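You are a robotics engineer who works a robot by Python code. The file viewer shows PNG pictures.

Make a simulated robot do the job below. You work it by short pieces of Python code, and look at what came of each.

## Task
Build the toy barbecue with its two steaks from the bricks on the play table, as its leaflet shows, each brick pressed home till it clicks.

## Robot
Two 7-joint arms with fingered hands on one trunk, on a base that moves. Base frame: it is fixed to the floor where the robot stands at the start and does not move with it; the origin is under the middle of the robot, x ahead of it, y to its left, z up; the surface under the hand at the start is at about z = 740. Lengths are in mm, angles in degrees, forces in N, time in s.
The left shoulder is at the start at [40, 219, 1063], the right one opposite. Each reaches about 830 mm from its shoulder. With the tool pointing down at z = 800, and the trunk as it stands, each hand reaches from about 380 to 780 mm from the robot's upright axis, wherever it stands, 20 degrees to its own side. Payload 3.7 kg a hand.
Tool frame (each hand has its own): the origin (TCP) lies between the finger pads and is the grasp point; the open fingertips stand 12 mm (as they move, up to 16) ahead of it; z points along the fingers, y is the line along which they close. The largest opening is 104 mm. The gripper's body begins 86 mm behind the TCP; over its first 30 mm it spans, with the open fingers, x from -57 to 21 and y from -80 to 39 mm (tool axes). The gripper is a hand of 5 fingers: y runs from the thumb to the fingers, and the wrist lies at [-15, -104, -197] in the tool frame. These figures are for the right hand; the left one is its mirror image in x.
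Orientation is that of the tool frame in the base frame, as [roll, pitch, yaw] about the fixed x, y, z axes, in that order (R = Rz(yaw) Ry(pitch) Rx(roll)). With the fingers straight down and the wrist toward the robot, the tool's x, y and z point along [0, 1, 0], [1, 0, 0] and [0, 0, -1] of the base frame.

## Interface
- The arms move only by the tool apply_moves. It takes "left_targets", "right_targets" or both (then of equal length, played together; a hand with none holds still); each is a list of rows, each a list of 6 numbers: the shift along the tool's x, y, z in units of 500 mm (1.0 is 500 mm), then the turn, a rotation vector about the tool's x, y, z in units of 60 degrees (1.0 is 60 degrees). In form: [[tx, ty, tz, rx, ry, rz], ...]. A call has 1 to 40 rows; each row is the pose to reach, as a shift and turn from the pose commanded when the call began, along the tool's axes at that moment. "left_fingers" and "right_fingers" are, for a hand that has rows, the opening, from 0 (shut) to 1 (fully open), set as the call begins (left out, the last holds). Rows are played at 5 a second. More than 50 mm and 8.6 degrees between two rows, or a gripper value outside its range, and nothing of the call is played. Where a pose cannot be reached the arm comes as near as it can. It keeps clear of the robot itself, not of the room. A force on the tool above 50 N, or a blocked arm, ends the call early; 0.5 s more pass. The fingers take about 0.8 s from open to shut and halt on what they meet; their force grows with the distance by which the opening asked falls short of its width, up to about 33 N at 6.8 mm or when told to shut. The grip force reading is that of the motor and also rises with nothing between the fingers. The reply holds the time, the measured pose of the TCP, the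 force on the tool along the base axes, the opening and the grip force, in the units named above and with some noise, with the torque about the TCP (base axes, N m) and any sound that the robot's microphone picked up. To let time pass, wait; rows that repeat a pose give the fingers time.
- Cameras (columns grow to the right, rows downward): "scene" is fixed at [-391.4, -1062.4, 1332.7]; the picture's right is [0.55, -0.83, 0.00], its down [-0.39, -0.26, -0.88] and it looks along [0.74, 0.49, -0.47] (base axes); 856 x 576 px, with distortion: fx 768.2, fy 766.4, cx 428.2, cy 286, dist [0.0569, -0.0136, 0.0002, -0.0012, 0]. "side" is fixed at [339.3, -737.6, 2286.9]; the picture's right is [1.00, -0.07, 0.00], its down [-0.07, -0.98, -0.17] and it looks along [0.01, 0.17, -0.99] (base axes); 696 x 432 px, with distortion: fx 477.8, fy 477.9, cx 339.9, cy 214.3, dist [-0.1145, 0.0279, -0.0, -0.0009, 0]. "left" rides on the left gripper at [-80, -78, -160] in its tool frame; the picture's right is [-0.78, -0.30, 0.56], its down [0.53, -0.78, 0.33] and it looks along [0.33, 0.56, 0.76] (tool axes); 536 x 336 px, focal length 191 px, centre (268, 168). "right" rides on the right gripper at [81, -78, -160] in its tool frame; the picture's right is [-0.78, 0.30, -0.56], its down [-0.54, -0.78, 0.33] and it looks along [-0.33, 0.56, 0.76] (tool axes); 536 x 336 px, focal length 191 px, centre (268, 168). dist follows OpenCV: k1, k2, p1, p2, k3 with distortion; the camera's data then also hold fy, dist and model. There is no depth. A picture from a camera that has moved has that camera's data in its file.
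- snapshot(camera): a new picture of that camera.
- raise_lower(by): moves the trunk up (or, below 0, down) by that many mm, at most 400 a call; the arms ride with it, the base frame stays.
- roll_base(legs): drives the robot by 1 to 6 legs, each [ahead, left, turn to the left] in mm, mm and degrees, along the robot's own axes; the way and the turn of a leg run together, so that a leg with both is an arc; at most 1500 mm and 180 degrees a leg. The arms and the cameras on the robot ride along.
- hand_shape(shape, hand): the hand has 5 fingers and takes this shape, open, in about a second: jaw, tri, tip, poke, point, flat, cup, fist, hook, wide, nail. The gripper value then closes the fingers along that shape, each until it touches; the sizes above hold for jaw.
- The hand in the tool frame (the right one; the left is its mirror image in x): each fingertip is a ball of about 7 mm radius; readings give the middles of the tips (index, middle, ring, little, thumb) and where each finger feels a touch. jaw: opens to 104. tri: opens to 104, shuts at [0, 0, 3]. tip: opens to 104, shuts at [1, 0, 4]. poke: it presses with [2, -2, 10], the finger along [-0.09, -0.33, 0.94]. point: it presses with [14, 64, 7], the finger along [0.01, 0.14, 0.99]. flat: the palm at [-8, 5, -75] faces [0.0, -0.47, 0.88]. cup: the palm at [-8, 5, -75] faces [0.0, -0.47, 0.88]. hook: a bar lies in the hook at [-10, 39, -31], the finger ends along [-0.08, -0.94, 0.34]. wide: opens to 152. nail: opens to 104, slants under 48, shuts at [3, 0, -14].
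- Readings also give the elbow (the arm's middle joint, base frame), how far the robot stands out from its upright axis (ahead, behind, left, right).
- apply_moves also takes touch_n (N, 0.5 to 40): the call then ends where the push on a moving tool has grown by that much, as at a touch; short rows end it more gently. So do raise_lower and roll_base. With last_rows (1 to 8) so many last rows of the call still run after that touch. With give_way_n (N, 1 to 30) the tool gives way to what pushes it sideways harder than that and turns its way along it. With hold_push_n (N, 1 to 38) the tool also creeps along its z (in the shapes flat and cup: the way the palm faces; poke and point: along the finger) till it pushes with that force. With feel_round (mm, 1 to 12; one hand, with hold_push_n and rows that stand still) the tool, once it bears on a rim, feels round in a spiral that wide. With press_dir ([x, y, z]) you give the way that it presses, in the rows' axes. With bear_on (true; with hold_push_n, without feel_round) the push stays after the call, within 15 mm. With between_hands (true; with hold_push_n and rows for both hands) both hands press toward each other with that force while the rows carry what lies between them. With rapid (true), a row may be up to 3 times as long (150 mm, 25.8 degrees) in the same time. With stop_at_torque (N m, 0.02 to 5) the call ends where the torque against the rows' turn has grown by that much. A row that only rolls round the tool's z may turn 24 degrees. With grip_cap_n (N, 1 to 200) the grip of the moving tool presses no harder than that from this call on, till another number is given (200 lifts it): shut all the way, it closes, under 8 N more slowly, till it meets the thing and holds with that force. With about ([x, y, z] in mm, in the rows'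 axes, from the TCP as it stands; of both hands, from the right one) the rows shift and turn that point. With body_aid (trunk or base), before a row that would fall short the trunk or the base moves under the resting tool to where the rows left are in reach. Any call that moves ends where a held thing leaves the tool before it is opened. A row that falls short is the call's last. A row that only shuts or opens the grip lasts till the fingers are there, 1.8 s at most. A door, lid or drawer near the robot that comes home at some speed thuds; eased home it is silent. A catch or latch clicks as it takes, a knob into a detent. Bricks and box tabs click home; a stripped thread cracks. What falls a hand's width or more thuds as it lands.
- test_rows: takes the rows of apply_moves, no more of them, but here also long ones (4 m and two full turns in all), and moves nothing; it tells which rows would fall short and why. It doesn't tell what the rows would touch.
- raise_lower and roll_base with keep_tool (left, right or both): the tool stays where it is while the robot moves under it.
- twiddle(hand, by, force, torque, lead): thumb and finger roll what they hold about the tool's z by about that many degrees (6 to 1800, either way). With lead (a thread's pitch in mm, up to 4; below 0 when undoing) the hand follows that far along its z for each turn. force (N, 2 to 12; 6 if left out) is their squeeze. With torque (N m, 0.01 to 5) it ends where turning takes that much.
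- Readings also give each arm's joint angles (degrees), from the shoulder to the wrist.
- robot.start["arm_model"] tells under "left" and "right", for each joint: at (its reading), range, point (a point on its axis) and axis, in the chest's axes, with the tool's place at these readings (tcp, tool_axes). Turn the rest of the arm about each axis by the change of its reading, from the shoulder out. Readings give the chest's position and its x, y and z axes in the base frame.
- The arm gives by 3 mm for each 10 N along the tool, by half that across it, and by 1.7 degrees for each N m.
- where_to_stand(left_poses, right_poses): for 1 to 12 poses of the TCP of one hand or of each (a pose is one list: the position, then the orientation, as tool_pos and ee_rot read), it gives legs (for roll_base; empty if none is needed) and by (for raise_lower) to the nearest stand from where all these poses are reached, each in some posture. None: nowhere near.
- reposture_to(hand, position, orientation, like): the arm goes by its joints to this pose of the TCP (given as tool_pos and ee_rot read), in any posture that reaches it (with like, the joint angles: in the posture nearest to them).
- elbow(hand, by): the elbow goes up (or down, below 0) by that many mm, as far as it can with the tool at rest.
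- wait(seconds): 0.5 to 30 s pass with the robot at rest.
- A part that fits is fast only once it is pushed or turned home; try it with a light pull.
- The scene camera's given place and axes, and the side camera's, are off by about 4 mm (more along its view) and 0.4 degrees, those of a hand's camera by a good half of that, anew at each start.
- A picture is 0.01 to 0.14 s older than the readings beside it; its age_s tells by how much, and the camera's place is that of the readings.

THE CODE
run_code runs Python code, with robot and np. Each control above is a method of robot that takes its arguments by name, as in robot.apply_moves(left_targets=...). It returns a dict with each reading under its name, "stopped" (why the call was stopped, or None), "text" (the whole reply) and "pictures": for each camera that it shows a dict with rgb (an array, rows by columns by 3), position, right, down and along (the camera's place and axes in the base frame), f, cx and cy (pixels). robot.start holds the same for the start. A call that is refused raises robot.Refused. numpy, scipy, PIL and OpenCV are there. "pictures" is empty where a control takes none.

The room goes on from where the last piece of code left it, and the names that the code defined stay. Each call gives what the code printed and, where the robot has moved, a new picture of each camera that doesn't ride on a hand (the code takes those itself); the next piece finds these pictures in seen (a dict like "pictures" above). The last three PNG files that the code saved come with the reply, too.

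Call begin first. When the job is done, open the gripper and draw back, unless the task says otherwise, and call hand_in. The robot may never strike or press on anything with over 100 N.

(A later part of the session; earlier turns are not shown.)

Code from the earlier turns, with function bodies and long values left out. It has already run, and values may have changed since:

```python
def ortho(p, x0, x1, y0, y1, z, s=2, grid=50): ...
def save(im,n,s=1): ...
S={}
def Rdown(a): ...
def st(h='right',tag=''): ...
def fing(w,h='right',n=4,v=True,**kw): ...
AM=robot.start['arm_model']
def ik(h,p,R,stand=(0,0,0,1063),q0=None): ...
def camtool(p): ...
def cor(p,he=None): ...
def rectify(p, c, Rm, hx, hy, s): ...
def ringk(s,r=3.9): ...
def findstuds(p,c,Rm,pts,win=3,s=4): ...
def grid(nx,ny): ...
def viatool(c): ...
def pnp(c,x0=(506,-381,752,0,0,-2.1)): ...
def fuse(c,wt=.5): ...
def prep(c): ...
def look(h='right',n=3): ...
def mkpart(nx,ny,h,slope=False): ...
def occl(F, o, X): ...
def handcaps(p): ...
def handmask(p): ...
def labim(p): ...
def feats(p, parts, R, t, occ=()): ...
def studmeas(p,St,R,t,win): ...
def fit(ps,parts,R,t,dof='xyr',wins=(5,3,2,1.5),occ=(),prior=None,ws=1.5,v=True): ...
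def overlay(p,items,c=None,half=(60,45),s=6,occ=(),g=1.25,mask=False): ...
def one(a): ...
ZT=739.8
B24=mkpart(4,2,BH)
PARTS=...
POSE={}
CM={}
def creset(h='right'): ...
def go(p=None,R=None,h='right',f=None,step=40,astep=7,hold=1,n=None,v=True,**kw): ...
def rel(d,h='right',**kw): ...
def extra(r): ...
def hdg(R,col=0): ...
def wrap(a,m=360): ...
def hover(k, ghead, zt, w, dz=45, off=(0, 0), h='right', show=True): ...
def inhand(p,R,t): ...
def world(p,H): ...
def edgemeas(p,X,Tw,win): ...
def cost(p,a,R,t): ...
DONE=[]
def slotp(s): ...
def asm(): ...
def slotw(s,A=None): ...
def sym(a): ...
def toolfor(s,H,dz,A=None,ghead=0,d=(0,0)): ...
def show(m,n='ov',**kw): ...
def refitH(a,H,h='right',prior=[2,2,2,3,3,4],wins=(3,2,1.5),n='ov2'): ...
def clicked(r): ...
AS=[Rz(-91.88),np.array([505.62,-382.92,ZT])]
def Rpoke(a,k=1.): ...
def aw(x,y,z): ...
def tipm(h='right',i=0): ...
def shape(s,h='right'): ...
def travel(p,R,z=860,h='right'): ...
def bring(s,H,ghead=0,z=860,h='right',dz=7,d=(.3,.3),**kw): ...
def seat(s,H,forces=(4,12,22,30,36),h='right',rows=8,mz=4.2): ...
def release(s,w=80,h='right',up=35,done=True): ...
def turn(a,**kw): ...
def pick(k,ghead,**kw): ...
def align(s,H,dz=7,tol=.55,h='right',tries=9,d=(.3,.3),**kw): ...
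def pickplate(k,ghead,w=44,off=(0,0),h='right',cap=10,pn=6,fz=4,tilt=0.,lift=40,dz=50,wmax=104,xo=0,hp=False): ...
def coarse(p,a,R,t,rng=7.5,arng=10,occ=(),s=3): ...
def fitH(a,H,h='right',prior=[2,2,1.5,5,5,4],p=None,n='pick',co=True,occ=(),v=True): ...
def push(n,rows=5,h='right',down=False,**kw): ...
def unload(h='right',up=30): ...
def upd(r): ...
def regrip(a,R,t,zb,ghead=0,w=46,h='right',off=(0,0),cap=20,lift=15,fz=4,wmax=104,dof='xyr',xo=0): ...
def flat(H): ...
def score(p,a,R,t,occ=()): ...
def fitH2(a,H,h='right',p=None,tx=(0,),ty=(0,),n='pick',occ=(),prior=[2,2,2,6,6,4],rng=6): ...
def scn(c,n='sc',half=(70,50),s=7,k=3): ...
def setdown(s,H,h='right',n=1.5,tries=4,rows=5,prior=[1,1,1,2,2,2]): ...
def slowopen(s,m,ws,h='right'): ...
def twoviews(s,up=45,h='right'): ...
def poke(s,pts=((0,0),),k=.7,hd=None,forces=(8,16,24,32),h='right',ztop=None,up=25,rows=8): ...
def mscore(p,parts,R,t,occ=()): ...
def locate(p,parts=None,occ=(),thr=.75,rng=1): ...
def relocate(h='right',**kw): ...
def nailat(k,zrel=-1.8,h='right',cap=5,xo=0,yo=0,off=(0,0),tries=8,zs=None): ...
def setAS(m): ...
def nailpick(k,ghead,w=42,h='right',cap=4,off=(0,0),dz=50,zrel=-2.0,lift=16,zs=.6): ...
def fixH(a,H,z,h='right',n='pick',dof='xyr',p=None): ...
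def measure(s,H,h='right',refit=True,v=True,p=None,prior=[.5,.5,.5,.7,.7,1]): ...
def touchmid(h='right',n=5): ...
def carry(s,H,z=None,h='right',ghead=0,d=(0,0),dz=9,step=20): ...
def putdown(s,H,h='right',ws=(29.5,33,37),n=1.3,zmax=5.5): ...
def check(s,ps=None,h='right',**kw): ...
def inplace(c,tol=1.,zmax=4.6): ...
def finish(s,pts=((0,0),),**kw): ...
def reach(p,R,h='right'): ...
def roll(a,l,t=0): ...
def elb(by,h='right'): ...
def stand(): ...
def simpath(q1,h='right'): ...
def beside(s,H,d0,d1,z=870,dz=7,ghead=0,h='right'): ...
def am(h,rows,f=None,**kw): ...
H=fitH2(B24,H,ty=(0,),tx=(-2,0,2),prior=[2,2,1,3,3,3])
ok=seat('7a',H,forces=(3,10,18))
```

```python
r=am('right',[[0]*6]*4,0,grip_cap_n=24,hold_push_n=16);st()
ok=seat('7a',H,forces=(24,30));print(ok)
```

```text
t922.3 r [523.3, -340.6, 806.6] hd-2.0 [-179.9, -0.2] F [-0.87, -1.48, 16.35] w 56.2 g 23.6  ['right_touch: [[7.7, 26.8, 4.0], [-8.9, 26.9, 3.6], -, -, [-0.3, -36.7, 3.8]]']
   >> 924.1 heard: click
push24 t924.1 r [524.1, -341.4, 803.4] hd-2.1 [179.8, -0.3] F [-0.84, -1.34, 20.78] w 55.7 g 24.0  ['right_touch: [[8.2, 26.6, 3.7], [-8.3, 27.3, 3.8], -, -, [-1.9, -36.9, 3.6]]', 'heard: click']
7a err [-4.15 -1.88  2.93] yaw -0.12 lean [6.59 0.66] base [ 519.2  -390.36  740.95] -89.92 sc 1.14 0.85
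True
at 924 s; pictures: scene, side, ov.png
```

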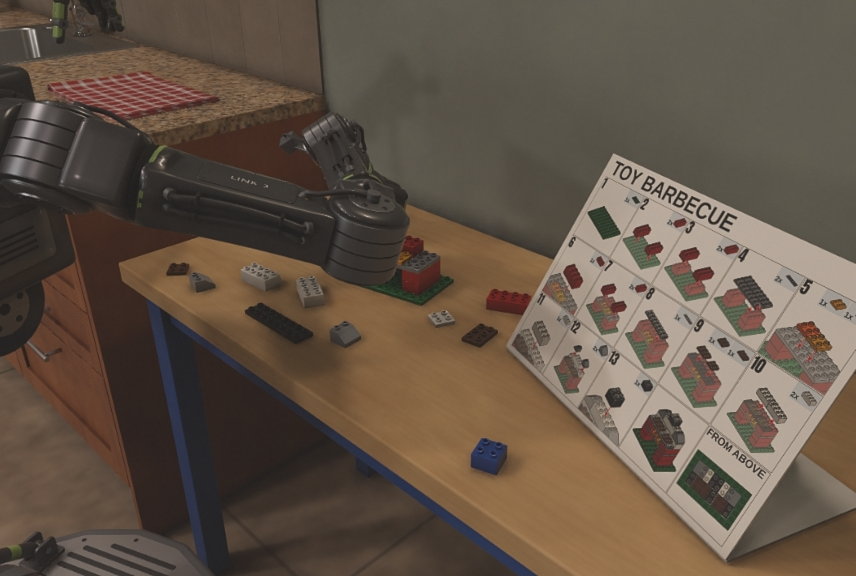

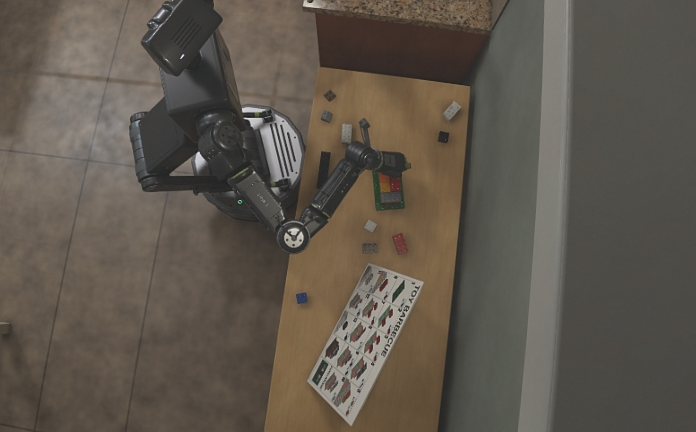

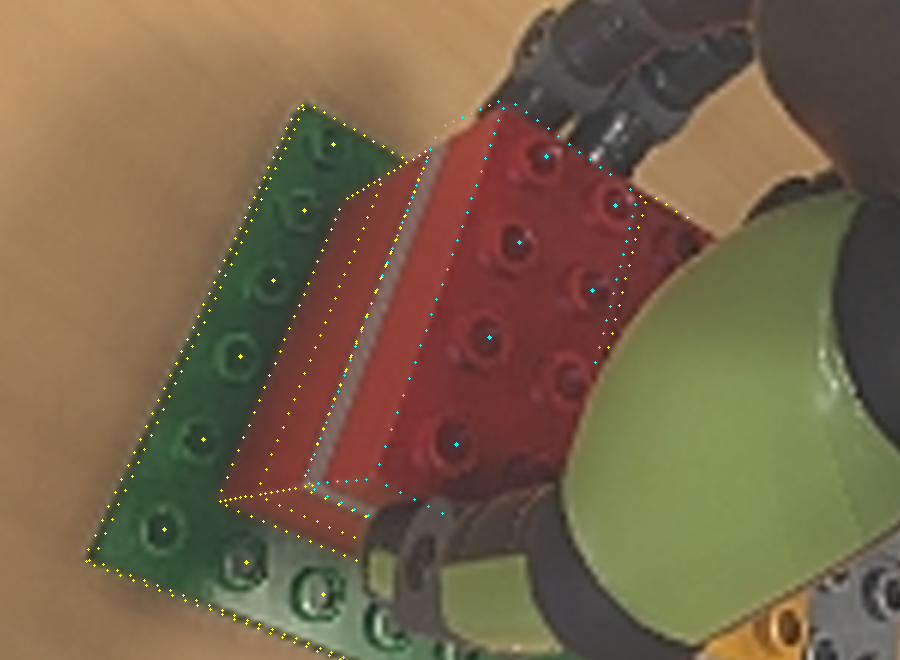

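```python
r=release('7a',w=84);st();print(DONE,AS)
```

```text
check 7a err [ 1.21  0.68 -0.93] yaw 0.61 lean [-1.5  -1.93] base [ 520.22 -390.31  739.8 ] -89.53 moved 0.1 score [1.28]
Traceback (most recent call last):
  File "code96", line 1, in <module>
    r=release('7a',w=84);st();print(DONE,AS)
  File "code27", line 9, in release
    AS[0]=r[0][0];AS[1]=np.r_[r[0][1][:2],ZT];return r
          ~^^^
KeyError: 0
at 929 s; pictures: scene, side, chk.png
```

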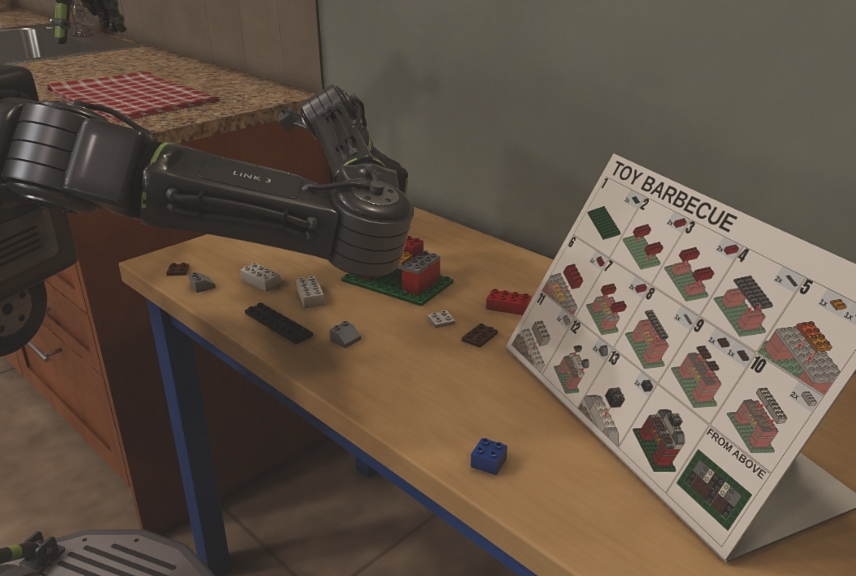

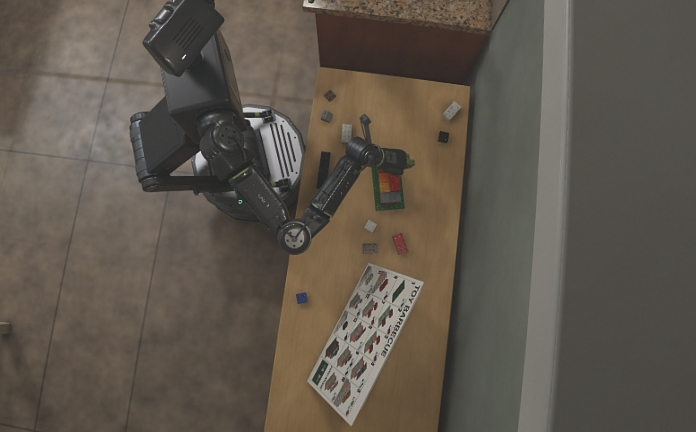

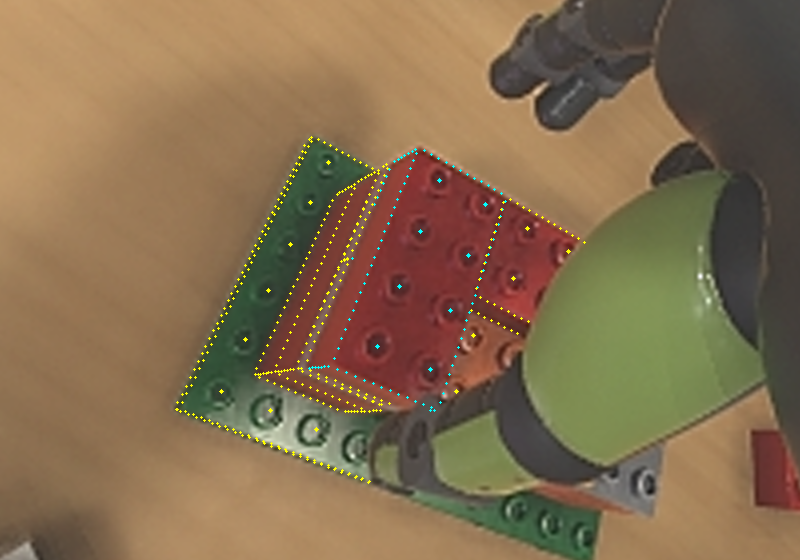

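```python
def release(s,w=80,h='right',up=35,done=True):
    for i in range(3):
        if S[h+'_ft_force'][2]<4.5: break
        am(h,[[0]*6]*8,hold_push_n=1.5)
    fing(w,h,v=False);creset(h);rel((0,0,up),h,step=8,v=False,hold=2)
    if done and s not in DONE: DONE.append(s)
    return check(s,twoviews(s,h=h),h,z0=.3)
print(DONE)
c=check('7a',twoviews('7a'),z0=.3)
reach([541,-586,860],Rdown(-76));reach([541,-586,756],Rdown(-76))
print(S['right_joints'] if 'right_joints' in S else S.keys())
```

```text
['2a', '2b', '3a', '3b', '4f', '4b', '5o', '5y', '6', '7a']
check 7a err [0.94 0.06 0.04] yaw -0.13 lean [-2.36 -0.97] base [ 518.73 -389.5   739.8 ] -89.73 moved 0.3 score [1.61 1.23]
every row is in reach
right fingertips at the last pose, as now bent (base frame): [[561.0, -631.0, 855.0], [544.0, -636.0, 855.0], [514.0, -585.0, 914.0], [503.0, -587.0, 921.0], [528.0, -538.0, 856.0]]
every row is in reach
right fingertips at the last pose, as now bent (base frame): [[561.0, -631.0, 751.0], [544.0, -636.0, 751.0], [515.0, -585.0, 810.0], [504.0, -587.0, 817.0], [528.0, -538.0, 752.0]]
dict_keys(['stopped', 'text', 'time', 'left_tool_pos', 'left_ee_rot', 'left_ft_force', 'left_mean force', 'left_wrist_torque', 'left_grip_width', 'left_grasp_force', 'left_shape', 'left_fingertips', 'left_joint angles', 'left_elbow', 'right_tool_pos', 'right_ee_rot', 'right_ft_force', 'right_mean force', 'right_wrist_torque', 'right_grip_width', 'right_grasp_force', 'right_shape', 'right_fingertips', 'right_joint angles', 'right_elbow', 'trunk travel left (down, up)', 'robot x, y, heading', 'stands out', 'chest position', 'chest axes', 'last', "right joints allow a turn about the tool's z of", 'stopped in row 13 (right hand)', 'right_touch', 'stopped in row 8 (right hand)', 'heard', "left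 joints allow a turn about the tool's z of", 'right hand out of reach, approached as far as the arm can', 'stopped in row 5 (right hand)', 'stopped in row 6 (right hand)', 'stopped in row 7 (right hand)', 'stopped in row 11 (right hand)'])
at 932 s; pictures: scene, side, ov.png
```

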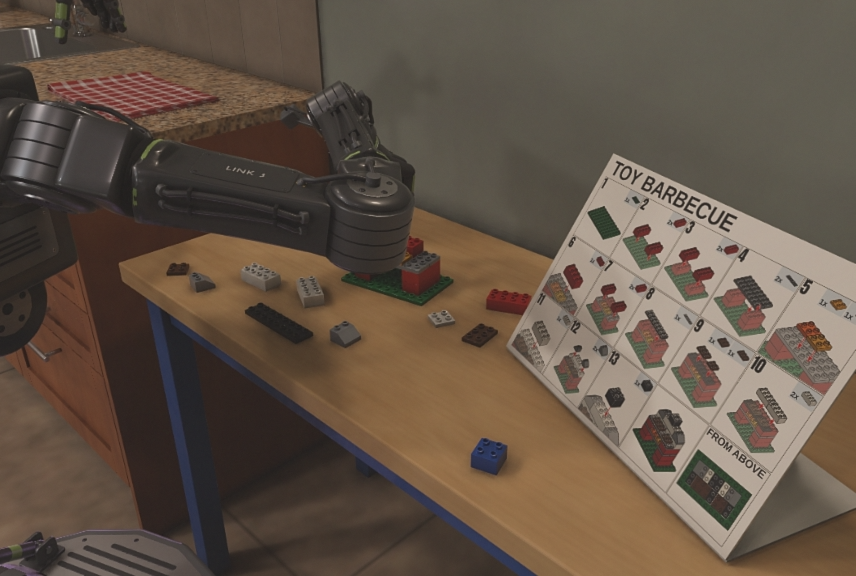

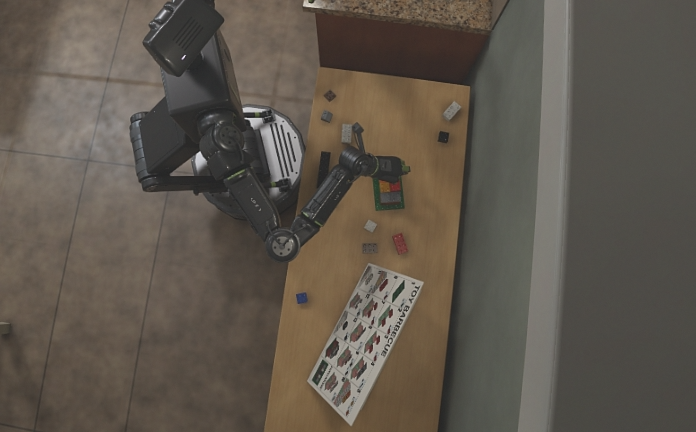

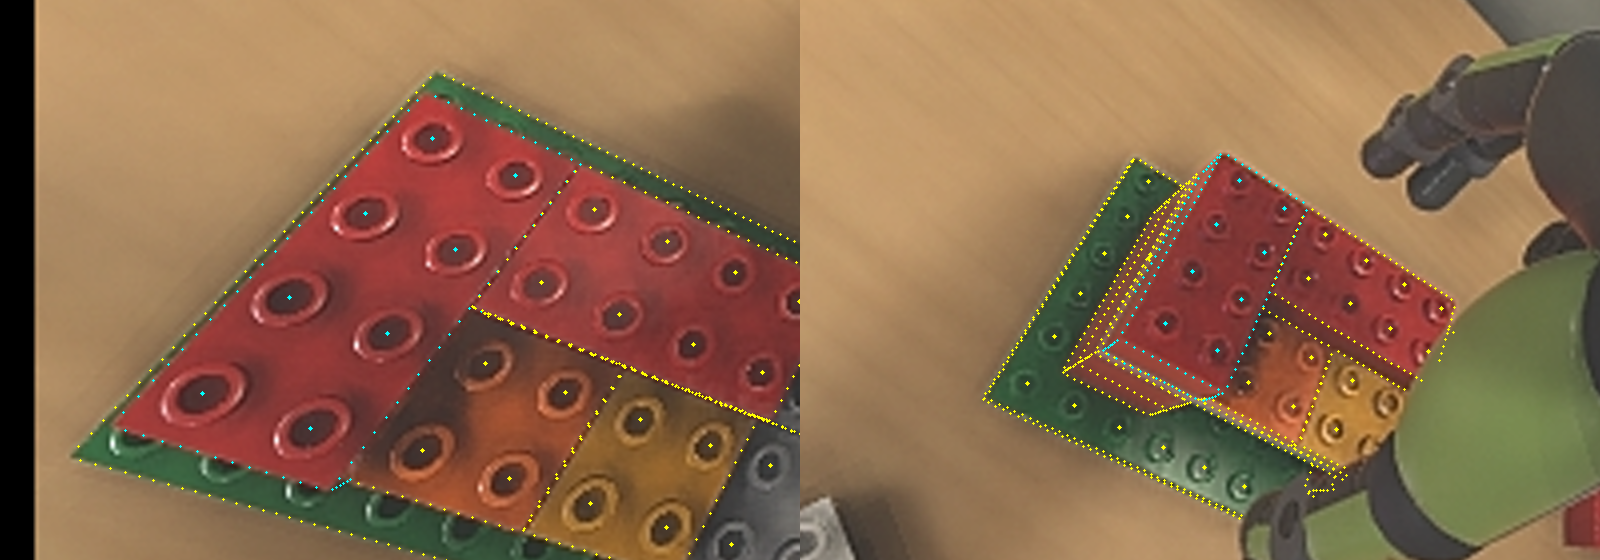

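```python
print(S['right_joint angles'],AM['right']['range'])
q=np.array(S['right_joint angles'])
for g in (0,-25,-50,-76):
    e,q=ik('right',[541,-586,810],Rdown(g),stand(),q);print(g,round(e,2),np.round(q))
go([CM['right']['p'][0],CM['right']['p'][1],880],None,v=False)
go([520,-520,880],Rdown(-38),f=86/104);print(S['right_joint angles'],S['right_elbow'])
go([535,-560,870],Rdown(-76));print(S['right_joint angles'],S['right_elbow'])
save(look()['rgb'],'now')
```

```text
[51.1, 72.3, -48.3, 116.0, 53.3, -73.8, 50.9] [[-66.0, 170.0], [-23.0, 147.0], [-147.0, 147.0], [2.0, 144.0], [-164.0, 164.0], [-115.0, 115.0], [-172.0, 172.0]]
0 0.02 [ 35.  83. -40.  81.  81. -48.   7.]
-25 0.0 [ 36.  81. -40.  88.  57. -59.  47.]
-50 0.0 [ 41.  73. -40.  88.  43. -79.  72.]
-76 0.0 [ 49.  64. -43.  80.  35. -97.  90.]
 t934.8 r [519.8, -520.5, 878.5] hd-38.1 [179.9, -0.2] F [0.5, 0.0, -0.4] w 86.6 g 0.1  
[51.2, 78.5, -44.2, 103.8, 50.0, -85.5, 69.0] [169.6, -608.0, 1033.1]
 t936.6 r [534.1, -560.8, 869.1] hd-76.2 [-179.7, 0.1] F [0.2, -0.4, 0.1] w 86.6 g 0.0  
[58.9, 65.6, -47.1, 87.2, 38.8, -107.4, 91.4] [229.3, -566.9, 1009.8]
at 937 s; pictures: scene, side, now.png
```

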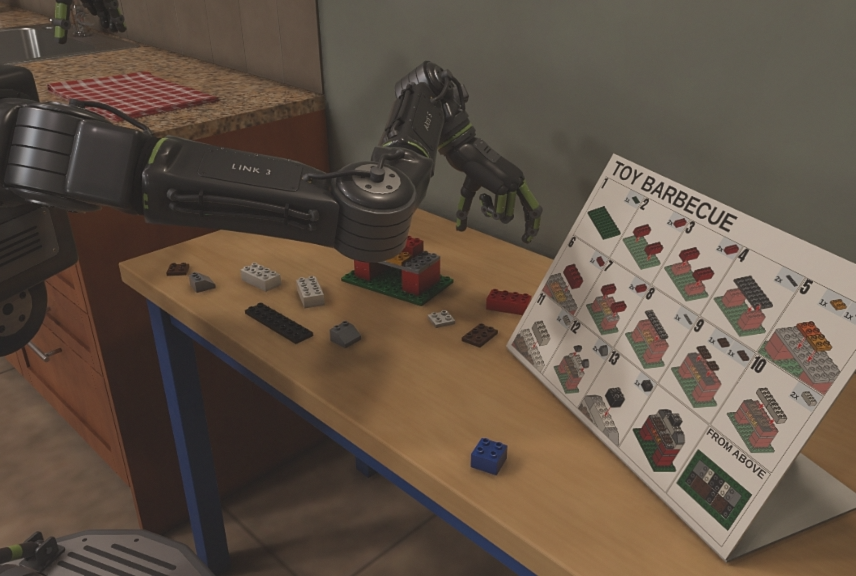

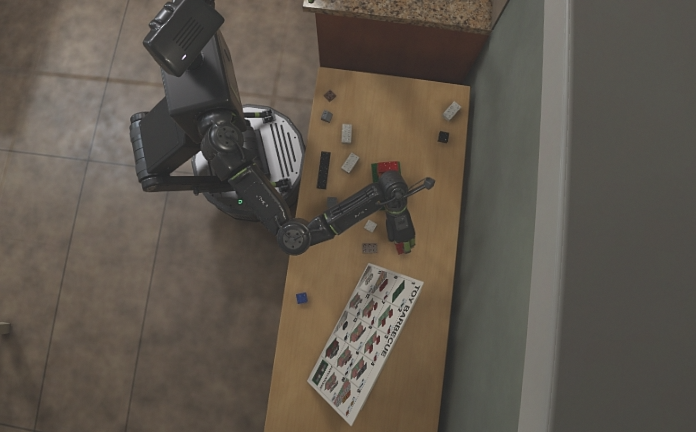

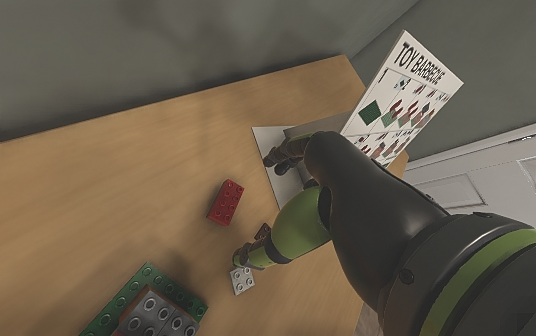

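```python
def pick(k,ghead,zb=11.5,w=86,off=(0,0),h='right',dz=50,lift=30,cap=16,fz=4,yo=0):
    a=PARTS[k][0];tg,Rg=hover(k,ghead,ZT+zb+fz,w,dz=dz,off=off,h=h,show=False)
    tg=tg-Rg[:,1]*yo
    r=go(tg,Rg,h,step=8,touch_n=4,v=False)
    if r['stopped']: raise Exception('touched')
    for i in range(4):
        p=look(h);R,t=fit(p,one(a),*POSE[k],'xyr',wins=(3,2,1.5),v=False)
        e=np.r_[(t+R@np.r_[off,0]-Rg[:,1]*yo)[:2],tg[2]]-p['tp'];et=Rg.T@e;print('pick err',et)
        if (abs(et[0])<.7 and abs(et[1])<1.5 and abs(et[2])<.8) or i==3: break
        rel(e*.7,h,hold=2,v=False)
    H0=inhand(p,R,t)
    fing(0,h,n=7,grip_cap_n=cap)
    if S[h+'_grip_width']<8 or h+'_touch' not in S['last']: raise Exception('nothing held')
    T=[x for x in S['last'][h+'_touch'] if x is not None];ym=(np.mean([x[1] for x in T[:-1]])+T[-1][1])/2
    oy=(p['tR'].T@R@np.r_[off,0])[1]
    H=(H0[0],np.array([H0[1][0],ym-oy,H0[1][2]]));print('H0',H0[1],H[1])
    rel((0,0,lift),h,step=8,hold=2)
    return fitH2(a,H,h,tx=(-2,0,2),prior=[2,2,1,3,3,3],rng=3)
H=pick('E',-76,yo=-3)
print(S['right_joint angles'])
```

```text
fit [ 541.02 -585.43  739.8 ] ang [  0.     0.   -75.54] n 255 studs 15 med 0.09 p80 0.23
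pick err [-0.62  0.28 -0.37]
 t942.8 r [540.1, -588.2, 755.2] hd-75.6 [180.0, 0.1] F [-0.01, -0.11, -0.18] w 57.2 g 15.4  ['right_touch: [[10.1, 30.3, 4.0], [-8.7, 29.5, 3.4], -, -, [0.0, -33.1, 3.0]]']
H0 [-0.59 -2.73 15.13] [-0.59 -1.6  15.13]
 t944.1 r [542.7, -589.2, 785.9] hd-75.6 [180.0, 0.1] F [0.04, 0.22, 0.41] w 57.2 g 16.3  ['right_touch: [[9.4, 29.6, 4.5], [-10.2, 30.3, 3.3], -, -, [-0.4, -32.7, 2.8]]']
H [-0.78 -1.48 16.34] lean [ 0.47 -0.53] yaw 90.0 score 1.34
[51.2, 65.1, -50.2, 79.9, 37.3, -93.6, 93.5]
at 944 s; pictures: scene, side, pick.png
```

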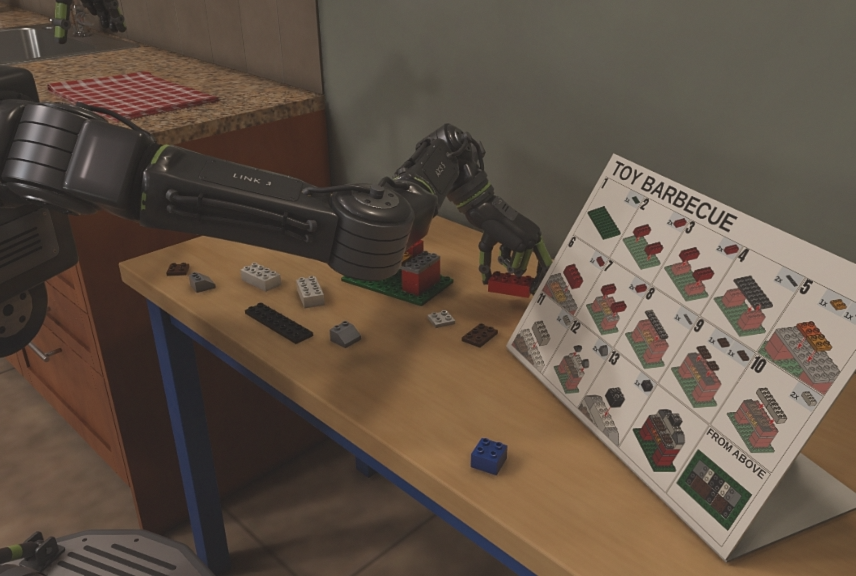

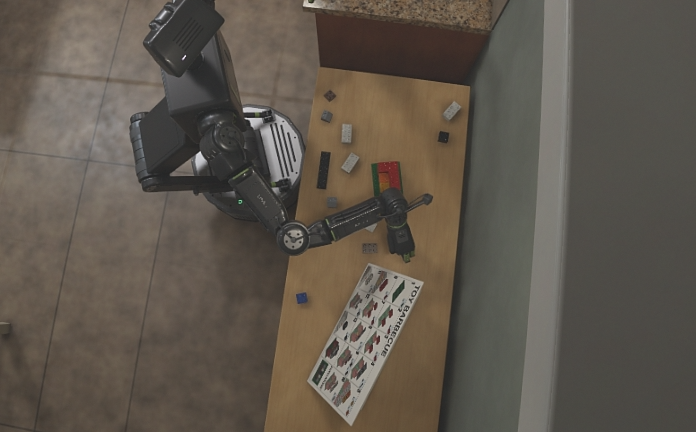

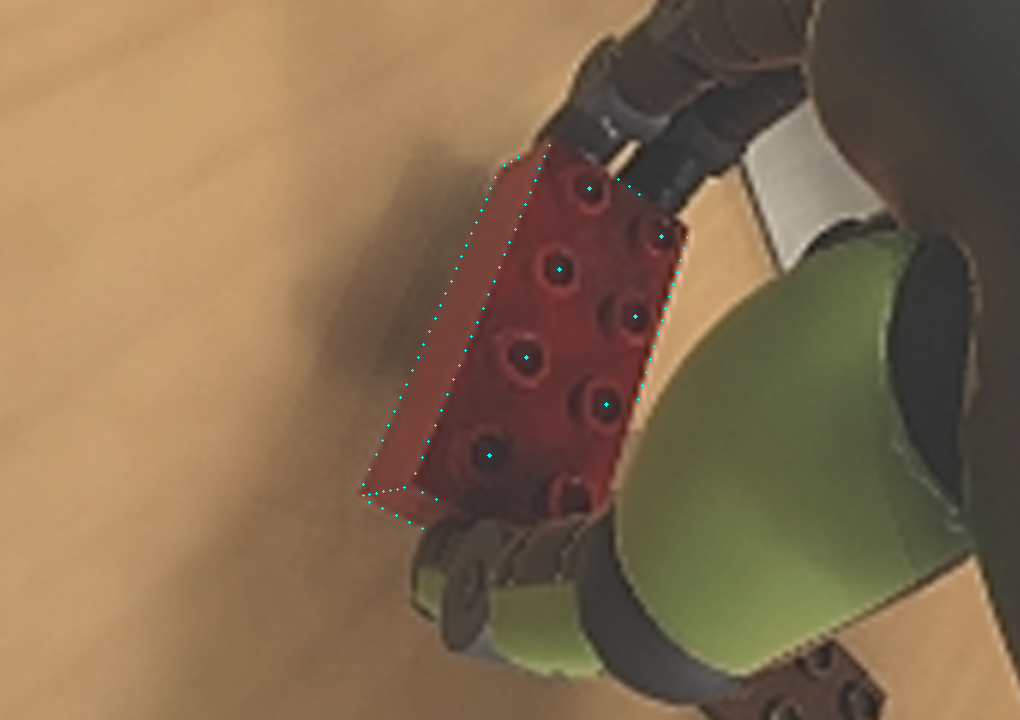

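```python
c=CM['right']['p'];go([c[0],c[1]+25,860],None,step=15,v=False,hold=0)
m=beside('7b',H,(2.8,0),(.5,.3))
st();print(S['right_joint angles'])
```

```text
7b err [ 2.62  0.59 34.23] yaw 0.92 lean [-0.06  0.11] base [ 518.38 -390.28  739.17] -89.74 sc 1.42 1.27
7b err [ 3.06  1.26 27.52] yaw -0.34 lean [-0.51 -0.  ] base [ 519.72 -389.59  739.2 ] -89.78 sc 1.44 1.19
7b err [1.57 0.88 7.  ] yaw -0.16 lean [-1.07  0.13] base [ 518.73 -391.09  739.83] -89.73 sc 1.41 1.21
7b err [ 1.22 -0.03  7.38] yaw -0.13 lean [-0.95  0.07] base [ 518.75 -390.77  739.4 ] -89.77 sc 1.39 1.20
7b err [ 1.26 -0.05  7.37] yaw -0.09 lean [-1.08  0.16] base [ 518.81 -390.77  739.35] -89.79 sc 1.38 1.20
7b err [ 1.53 -0.33  6.81] yaw -0.09 lean [-0.97 -0.04] base [ 519.48 -390.19  740.74] -89.73 sc 1.39 1.19
7b err [ 0.55 -0.53  6.54] yaw 0.19 lean [-0.86  0.01] base [ 519.67 -390.55  738.55] -89.81 sc 1.38 1.13
7b err [ 0.79 -0.13  6.74] yaw 0.29 lean [-1.45  0.04] base [ 519.67 -390.46  738.56] -89.81 sc 1.39 1.18
 t957.0 r [520.7, -438.0, 813.2] hd0.3 [-179.5, -0.5] F [-0.18, -0.37, 0.13] w 56.6 g 15.4  ['right_touch: [[9.8, 30.0, 4.1], [-8.8, 30.1, 4.4], -, -, [-0.2, -33.0, 2.4]]']
[43.1, 78.2, -47.5, 106.1, 58.0, -59.3, 41.2]
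at 957 s; pictures: scene, side, ov.png
```

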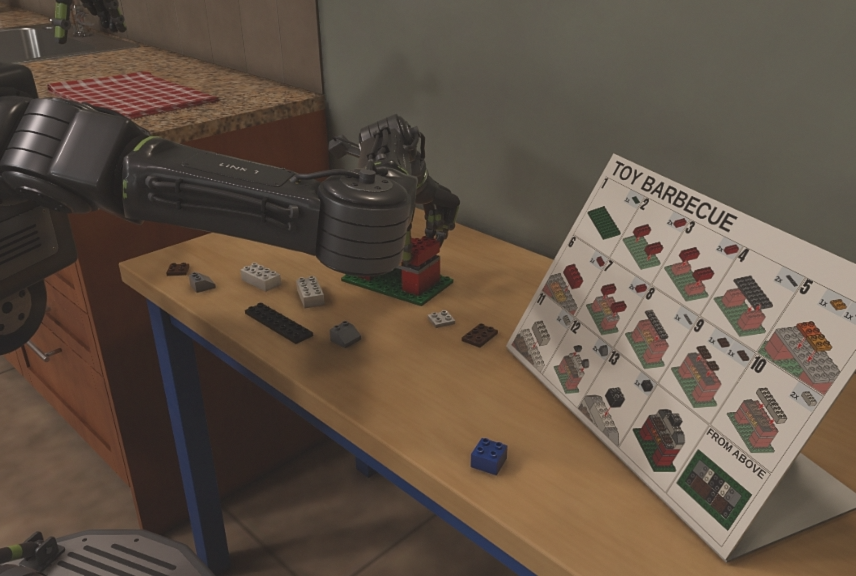

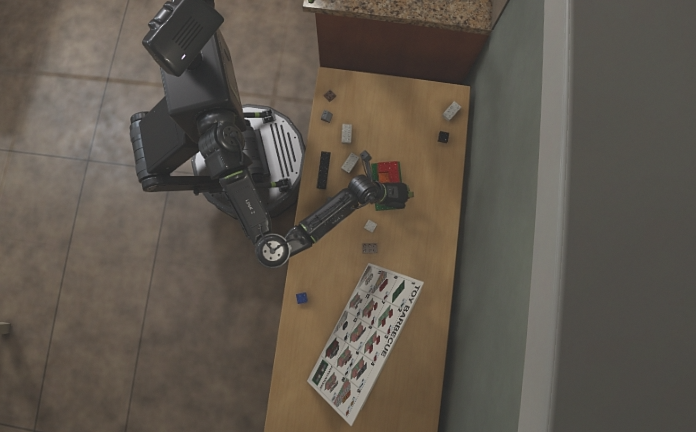

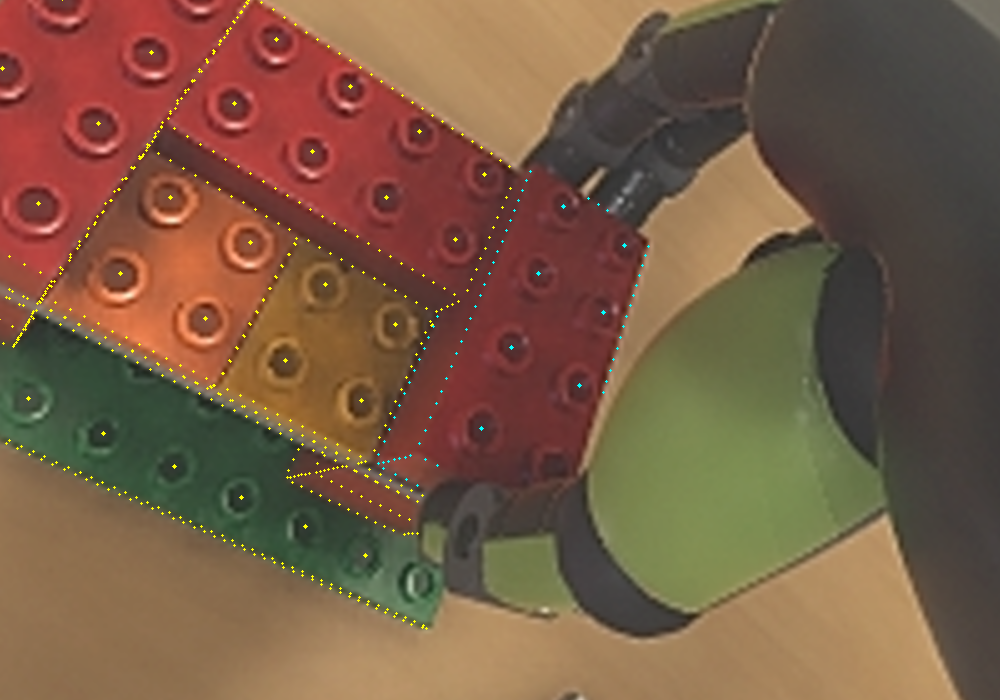

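```python
ok=seat('7b',H,forces=(3,10,17));print(ok)
```

```text
push3 t958.8 r [520.8, -439.1, 808.8] hd0.4 [-179.5, -0.6] F [0.03, -0.24, 1.49] w 56.8 g 16.4  ['right_touch: [[9.3, 30.0, 3.2], [-9.0, 29.3, 3.3], -, -, [0.5, -32.4, 2.5]]']
7b err [0.93 0.58 2.82] yaw 0.21 lean [-0.53 -0.1 ] base [ 518.67 -390.3   739.  ] -89.88 sc 1.39 1.30
push10 t960.8 r [521.2, -438.4, 808.9] hd0.3 [-179.9, -0.7] F [-0.58, 0.2, 8.49] w 56.8 g 16.6  ['right_touch: [[9.4, 29.7, 4.0], [-9.4, 29.6, 3.4], -, -, [0.3, -33.4, 3.4]]']
7b err [1.07 0.75 2.23] yaw 0.43 lean [-0.88 -0.52] base [ 519.36 -390.19  739.12] -89.91 sc 1.36 1.20
push17 t962.6 r [521.0, -437.2, 808.4] hd0.3 [179.9, -0.5] F [-0.78, -0.17, 14.96] w 56.8 g 15.9  ['right_touch: [[7.3, 29.1, 4.6], [-9.1, 29.8, 3.7], -, -, [-0.1, -34.1, 2.8]]']
7b err [1.04 0.73 1.99] yaw 0.30 lean [-1.08 -1.08] base [ 518.7  -389.37  739.47] -89.84 sc 1.38 1.27
False
at 963 s; pictures: scene, side, ov.png
```

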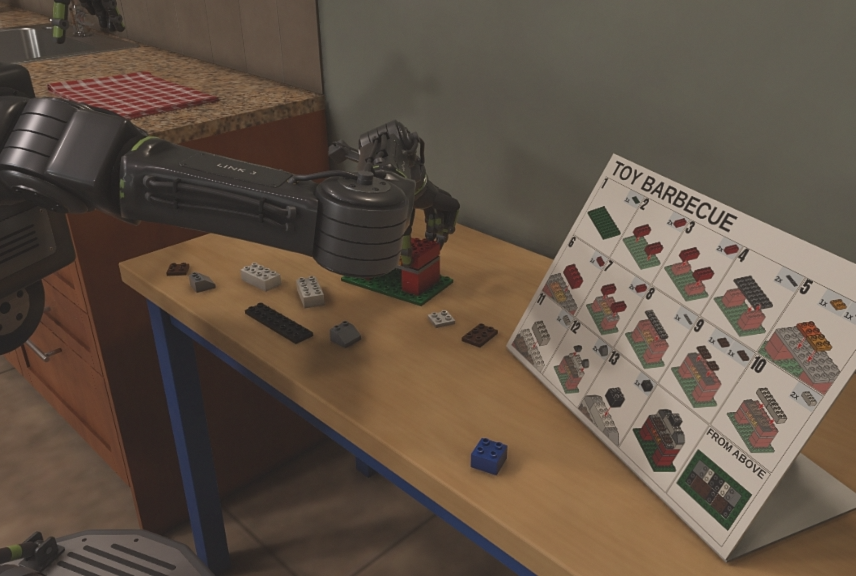

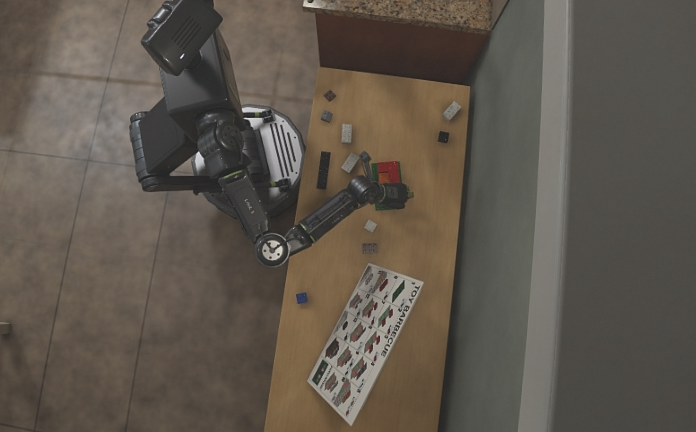

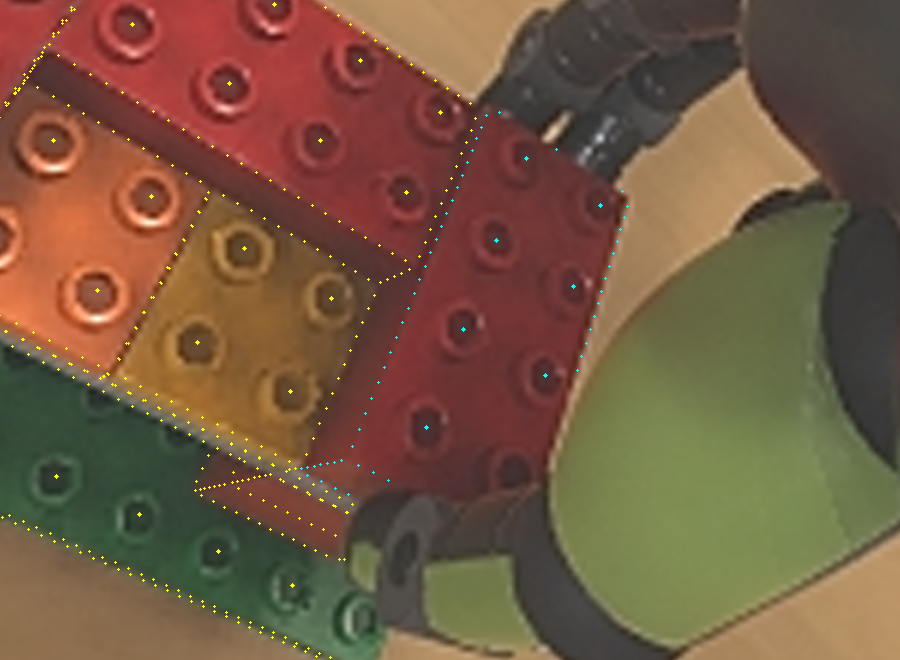

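```python
r=am('right',[[0]*6]*4,0,grip_cap_n=24,hold_push_n=16);st()
ok=seat('7b',H,forces=(24,30));print(ok)
if ok: c=release('7b',w=84);print(DONE)
```

```text
t963.6 r [521.0, -437.4, 808.2] hd0.2 [-180.0, -0.5] F [-1.01, -0.65, 16.22] w 55.1 g 23.9  ['right_touch: [[8.6, 30.0, 4.8], [-7.6, 29.9, 3.4], -, -, [0.2, -34.3, 2.7]]']
   >> 965.4 heard: click
push24 t965.4 r [521.0, -437.7, 804.0] hd0.2 [179.7, -0.6] F [-1.68, -1.17, 20.77] w 55.1 g 23.7  ['right_touch: [[9.4, 28.9, 3.3], [-7.6, 29.8, 2.9], -, -, [-0.1, -34.0, 3.1]]', 'heard: click']
7b err [ 0.79  0.43 -0.5 ] yaw 0.36 lean [-0.9  -0.72] base [ 518.86 -389.44  739.39] -89.84 sc 1.34 1.12
True
check 7b err [-0.77  0.35  0.21] yaw 0.30 lean [ 3.03 -1.42] base [ 517.88 -389.26  739.8 ] -89.81 moved 0.6 score [1.21 1.25]
['2a', '2b', '3a', '3b', '4f', '4b', '5o', '5y', '6', '7a', '7b']
at 975 s; pictures: scene, side, ov.png
```

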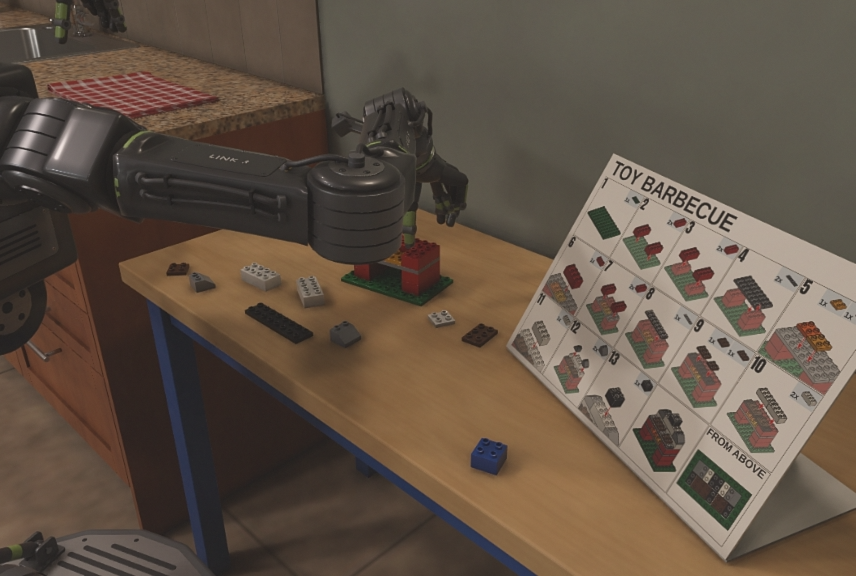

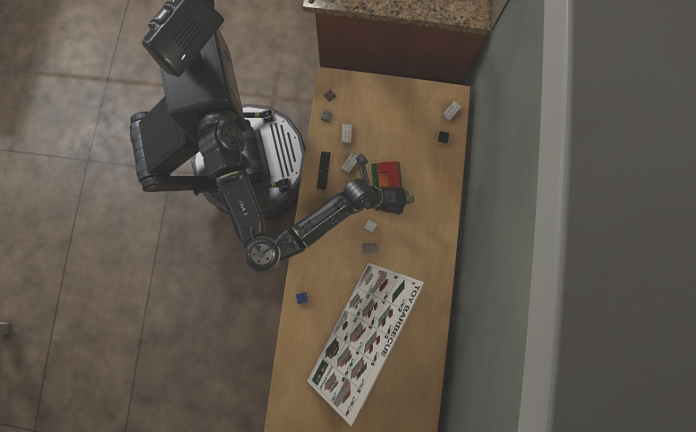

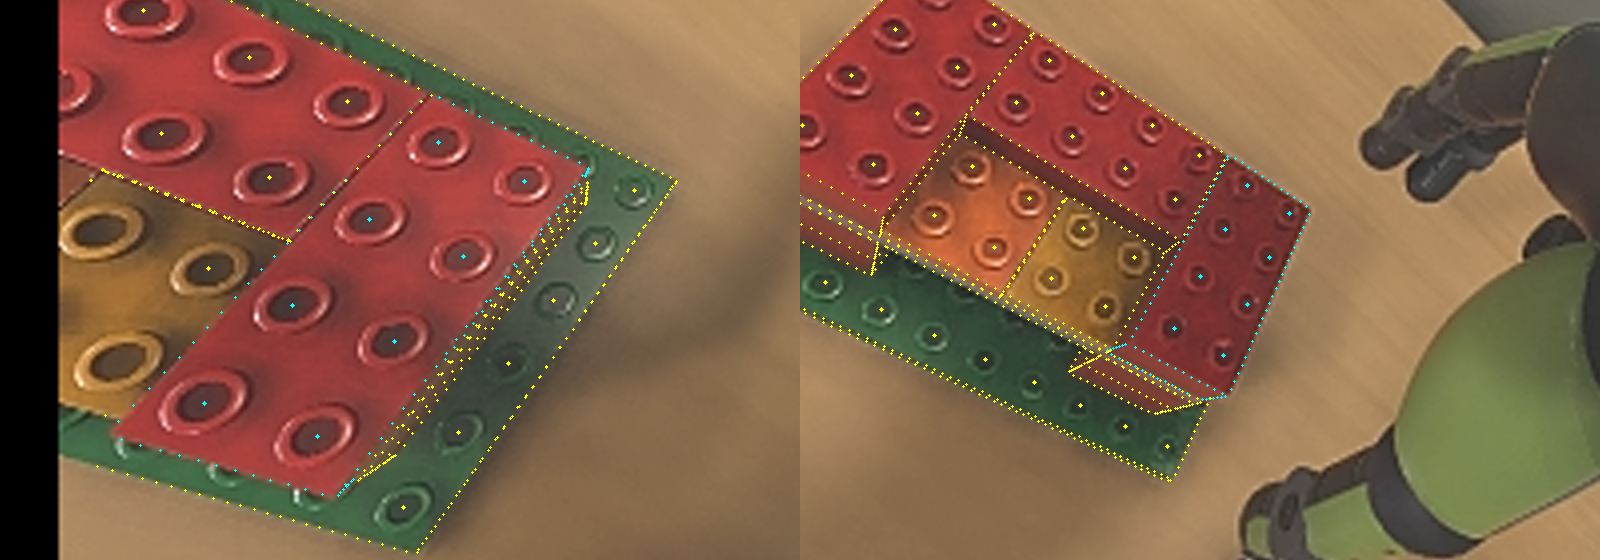

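```python
go([500,-400,900],Rdown(0),v=False)
roll(-80,0,0)
reach([310,-321,738],Rdown(-11));reach([310,-321,800],Rdown(-11))
shape('nail');fing(42)
p=relocate()
```

```text
[-109.0, -122.8, 10.5] None []
 t977.3 r [420.0, -413.6, 899.4] hd-0.1 [179.8, -0.2] F [-0.3, 0.3, 0.8] w 85.4 g 0.1  
every row is in reach
right fingertips at the last pose, as now bent (base frame): [[360.0, -321.0, 734.0], [357.0, -338.0, 734.0], [298.0, -344.0, 794.0], [295.0, -354.0, 800.0], [261.0, -311.0, 735.0]]
every row is in reach
right fingertips at the last pose, as now bent (base frame): [[360.0, -321.0, 796.0], [357.0, -338.0, 796.0], [298.0, -343.0, 856.0], [295.0, -354.0, 862.0], [261.0, -311.0, 797.0]]
 t980.5 r [420.3, -413.5, 899.3] hd-0.1 [179.8, -0.2] F [0.06, -0.07, -0.01] w 42.3 g 0.1  
model [ 518.29 -390.21  739.69] -89.78 score 1.52
at 981 s; pictures: scene, side
```

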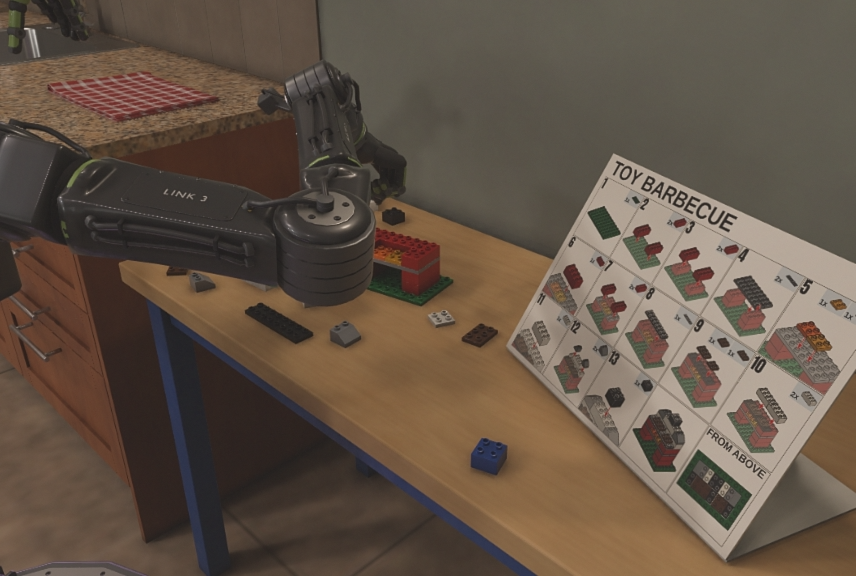

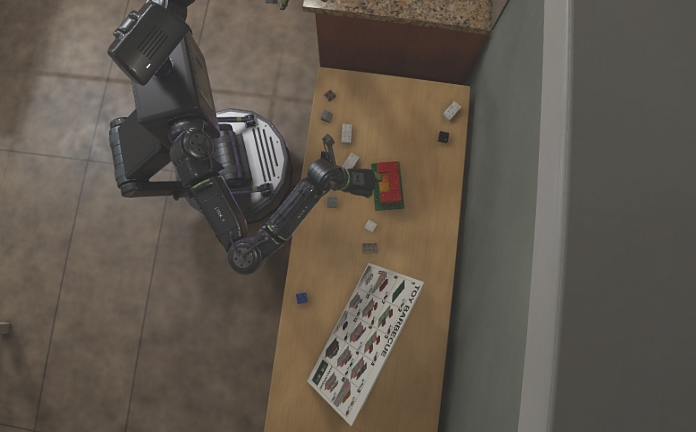

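```python
go([345,-200,860],Rdown(0),hold=2);pa=look()
go([310,-321,830],Rdown(-11),hold=2);pb=look();print(S['right_joint angles'])
save(ortho(pa,280,460,-260,0,ZT+10,s=4),'o1');save(pb['rgb'],'now')
```

```text
t982.6 r [342.2, -197.9, 859.6] hd-0.1 [179.8, -0.1] F [-0.18, 0.13, -0.02] w 42.3 g 0.0  
 t984.0 r [313.3, -320.0, 829.6] hd-10.7 [-179.8, -0.2] F [-0.12, 0.26, -0.13] w 42.3 g 0.1  
[43.7, 67.8, -50.2, 141.0, 39.6, -95.9, 82.0]
at 984 s; pictures: scene, side, o1.png, now.png
```

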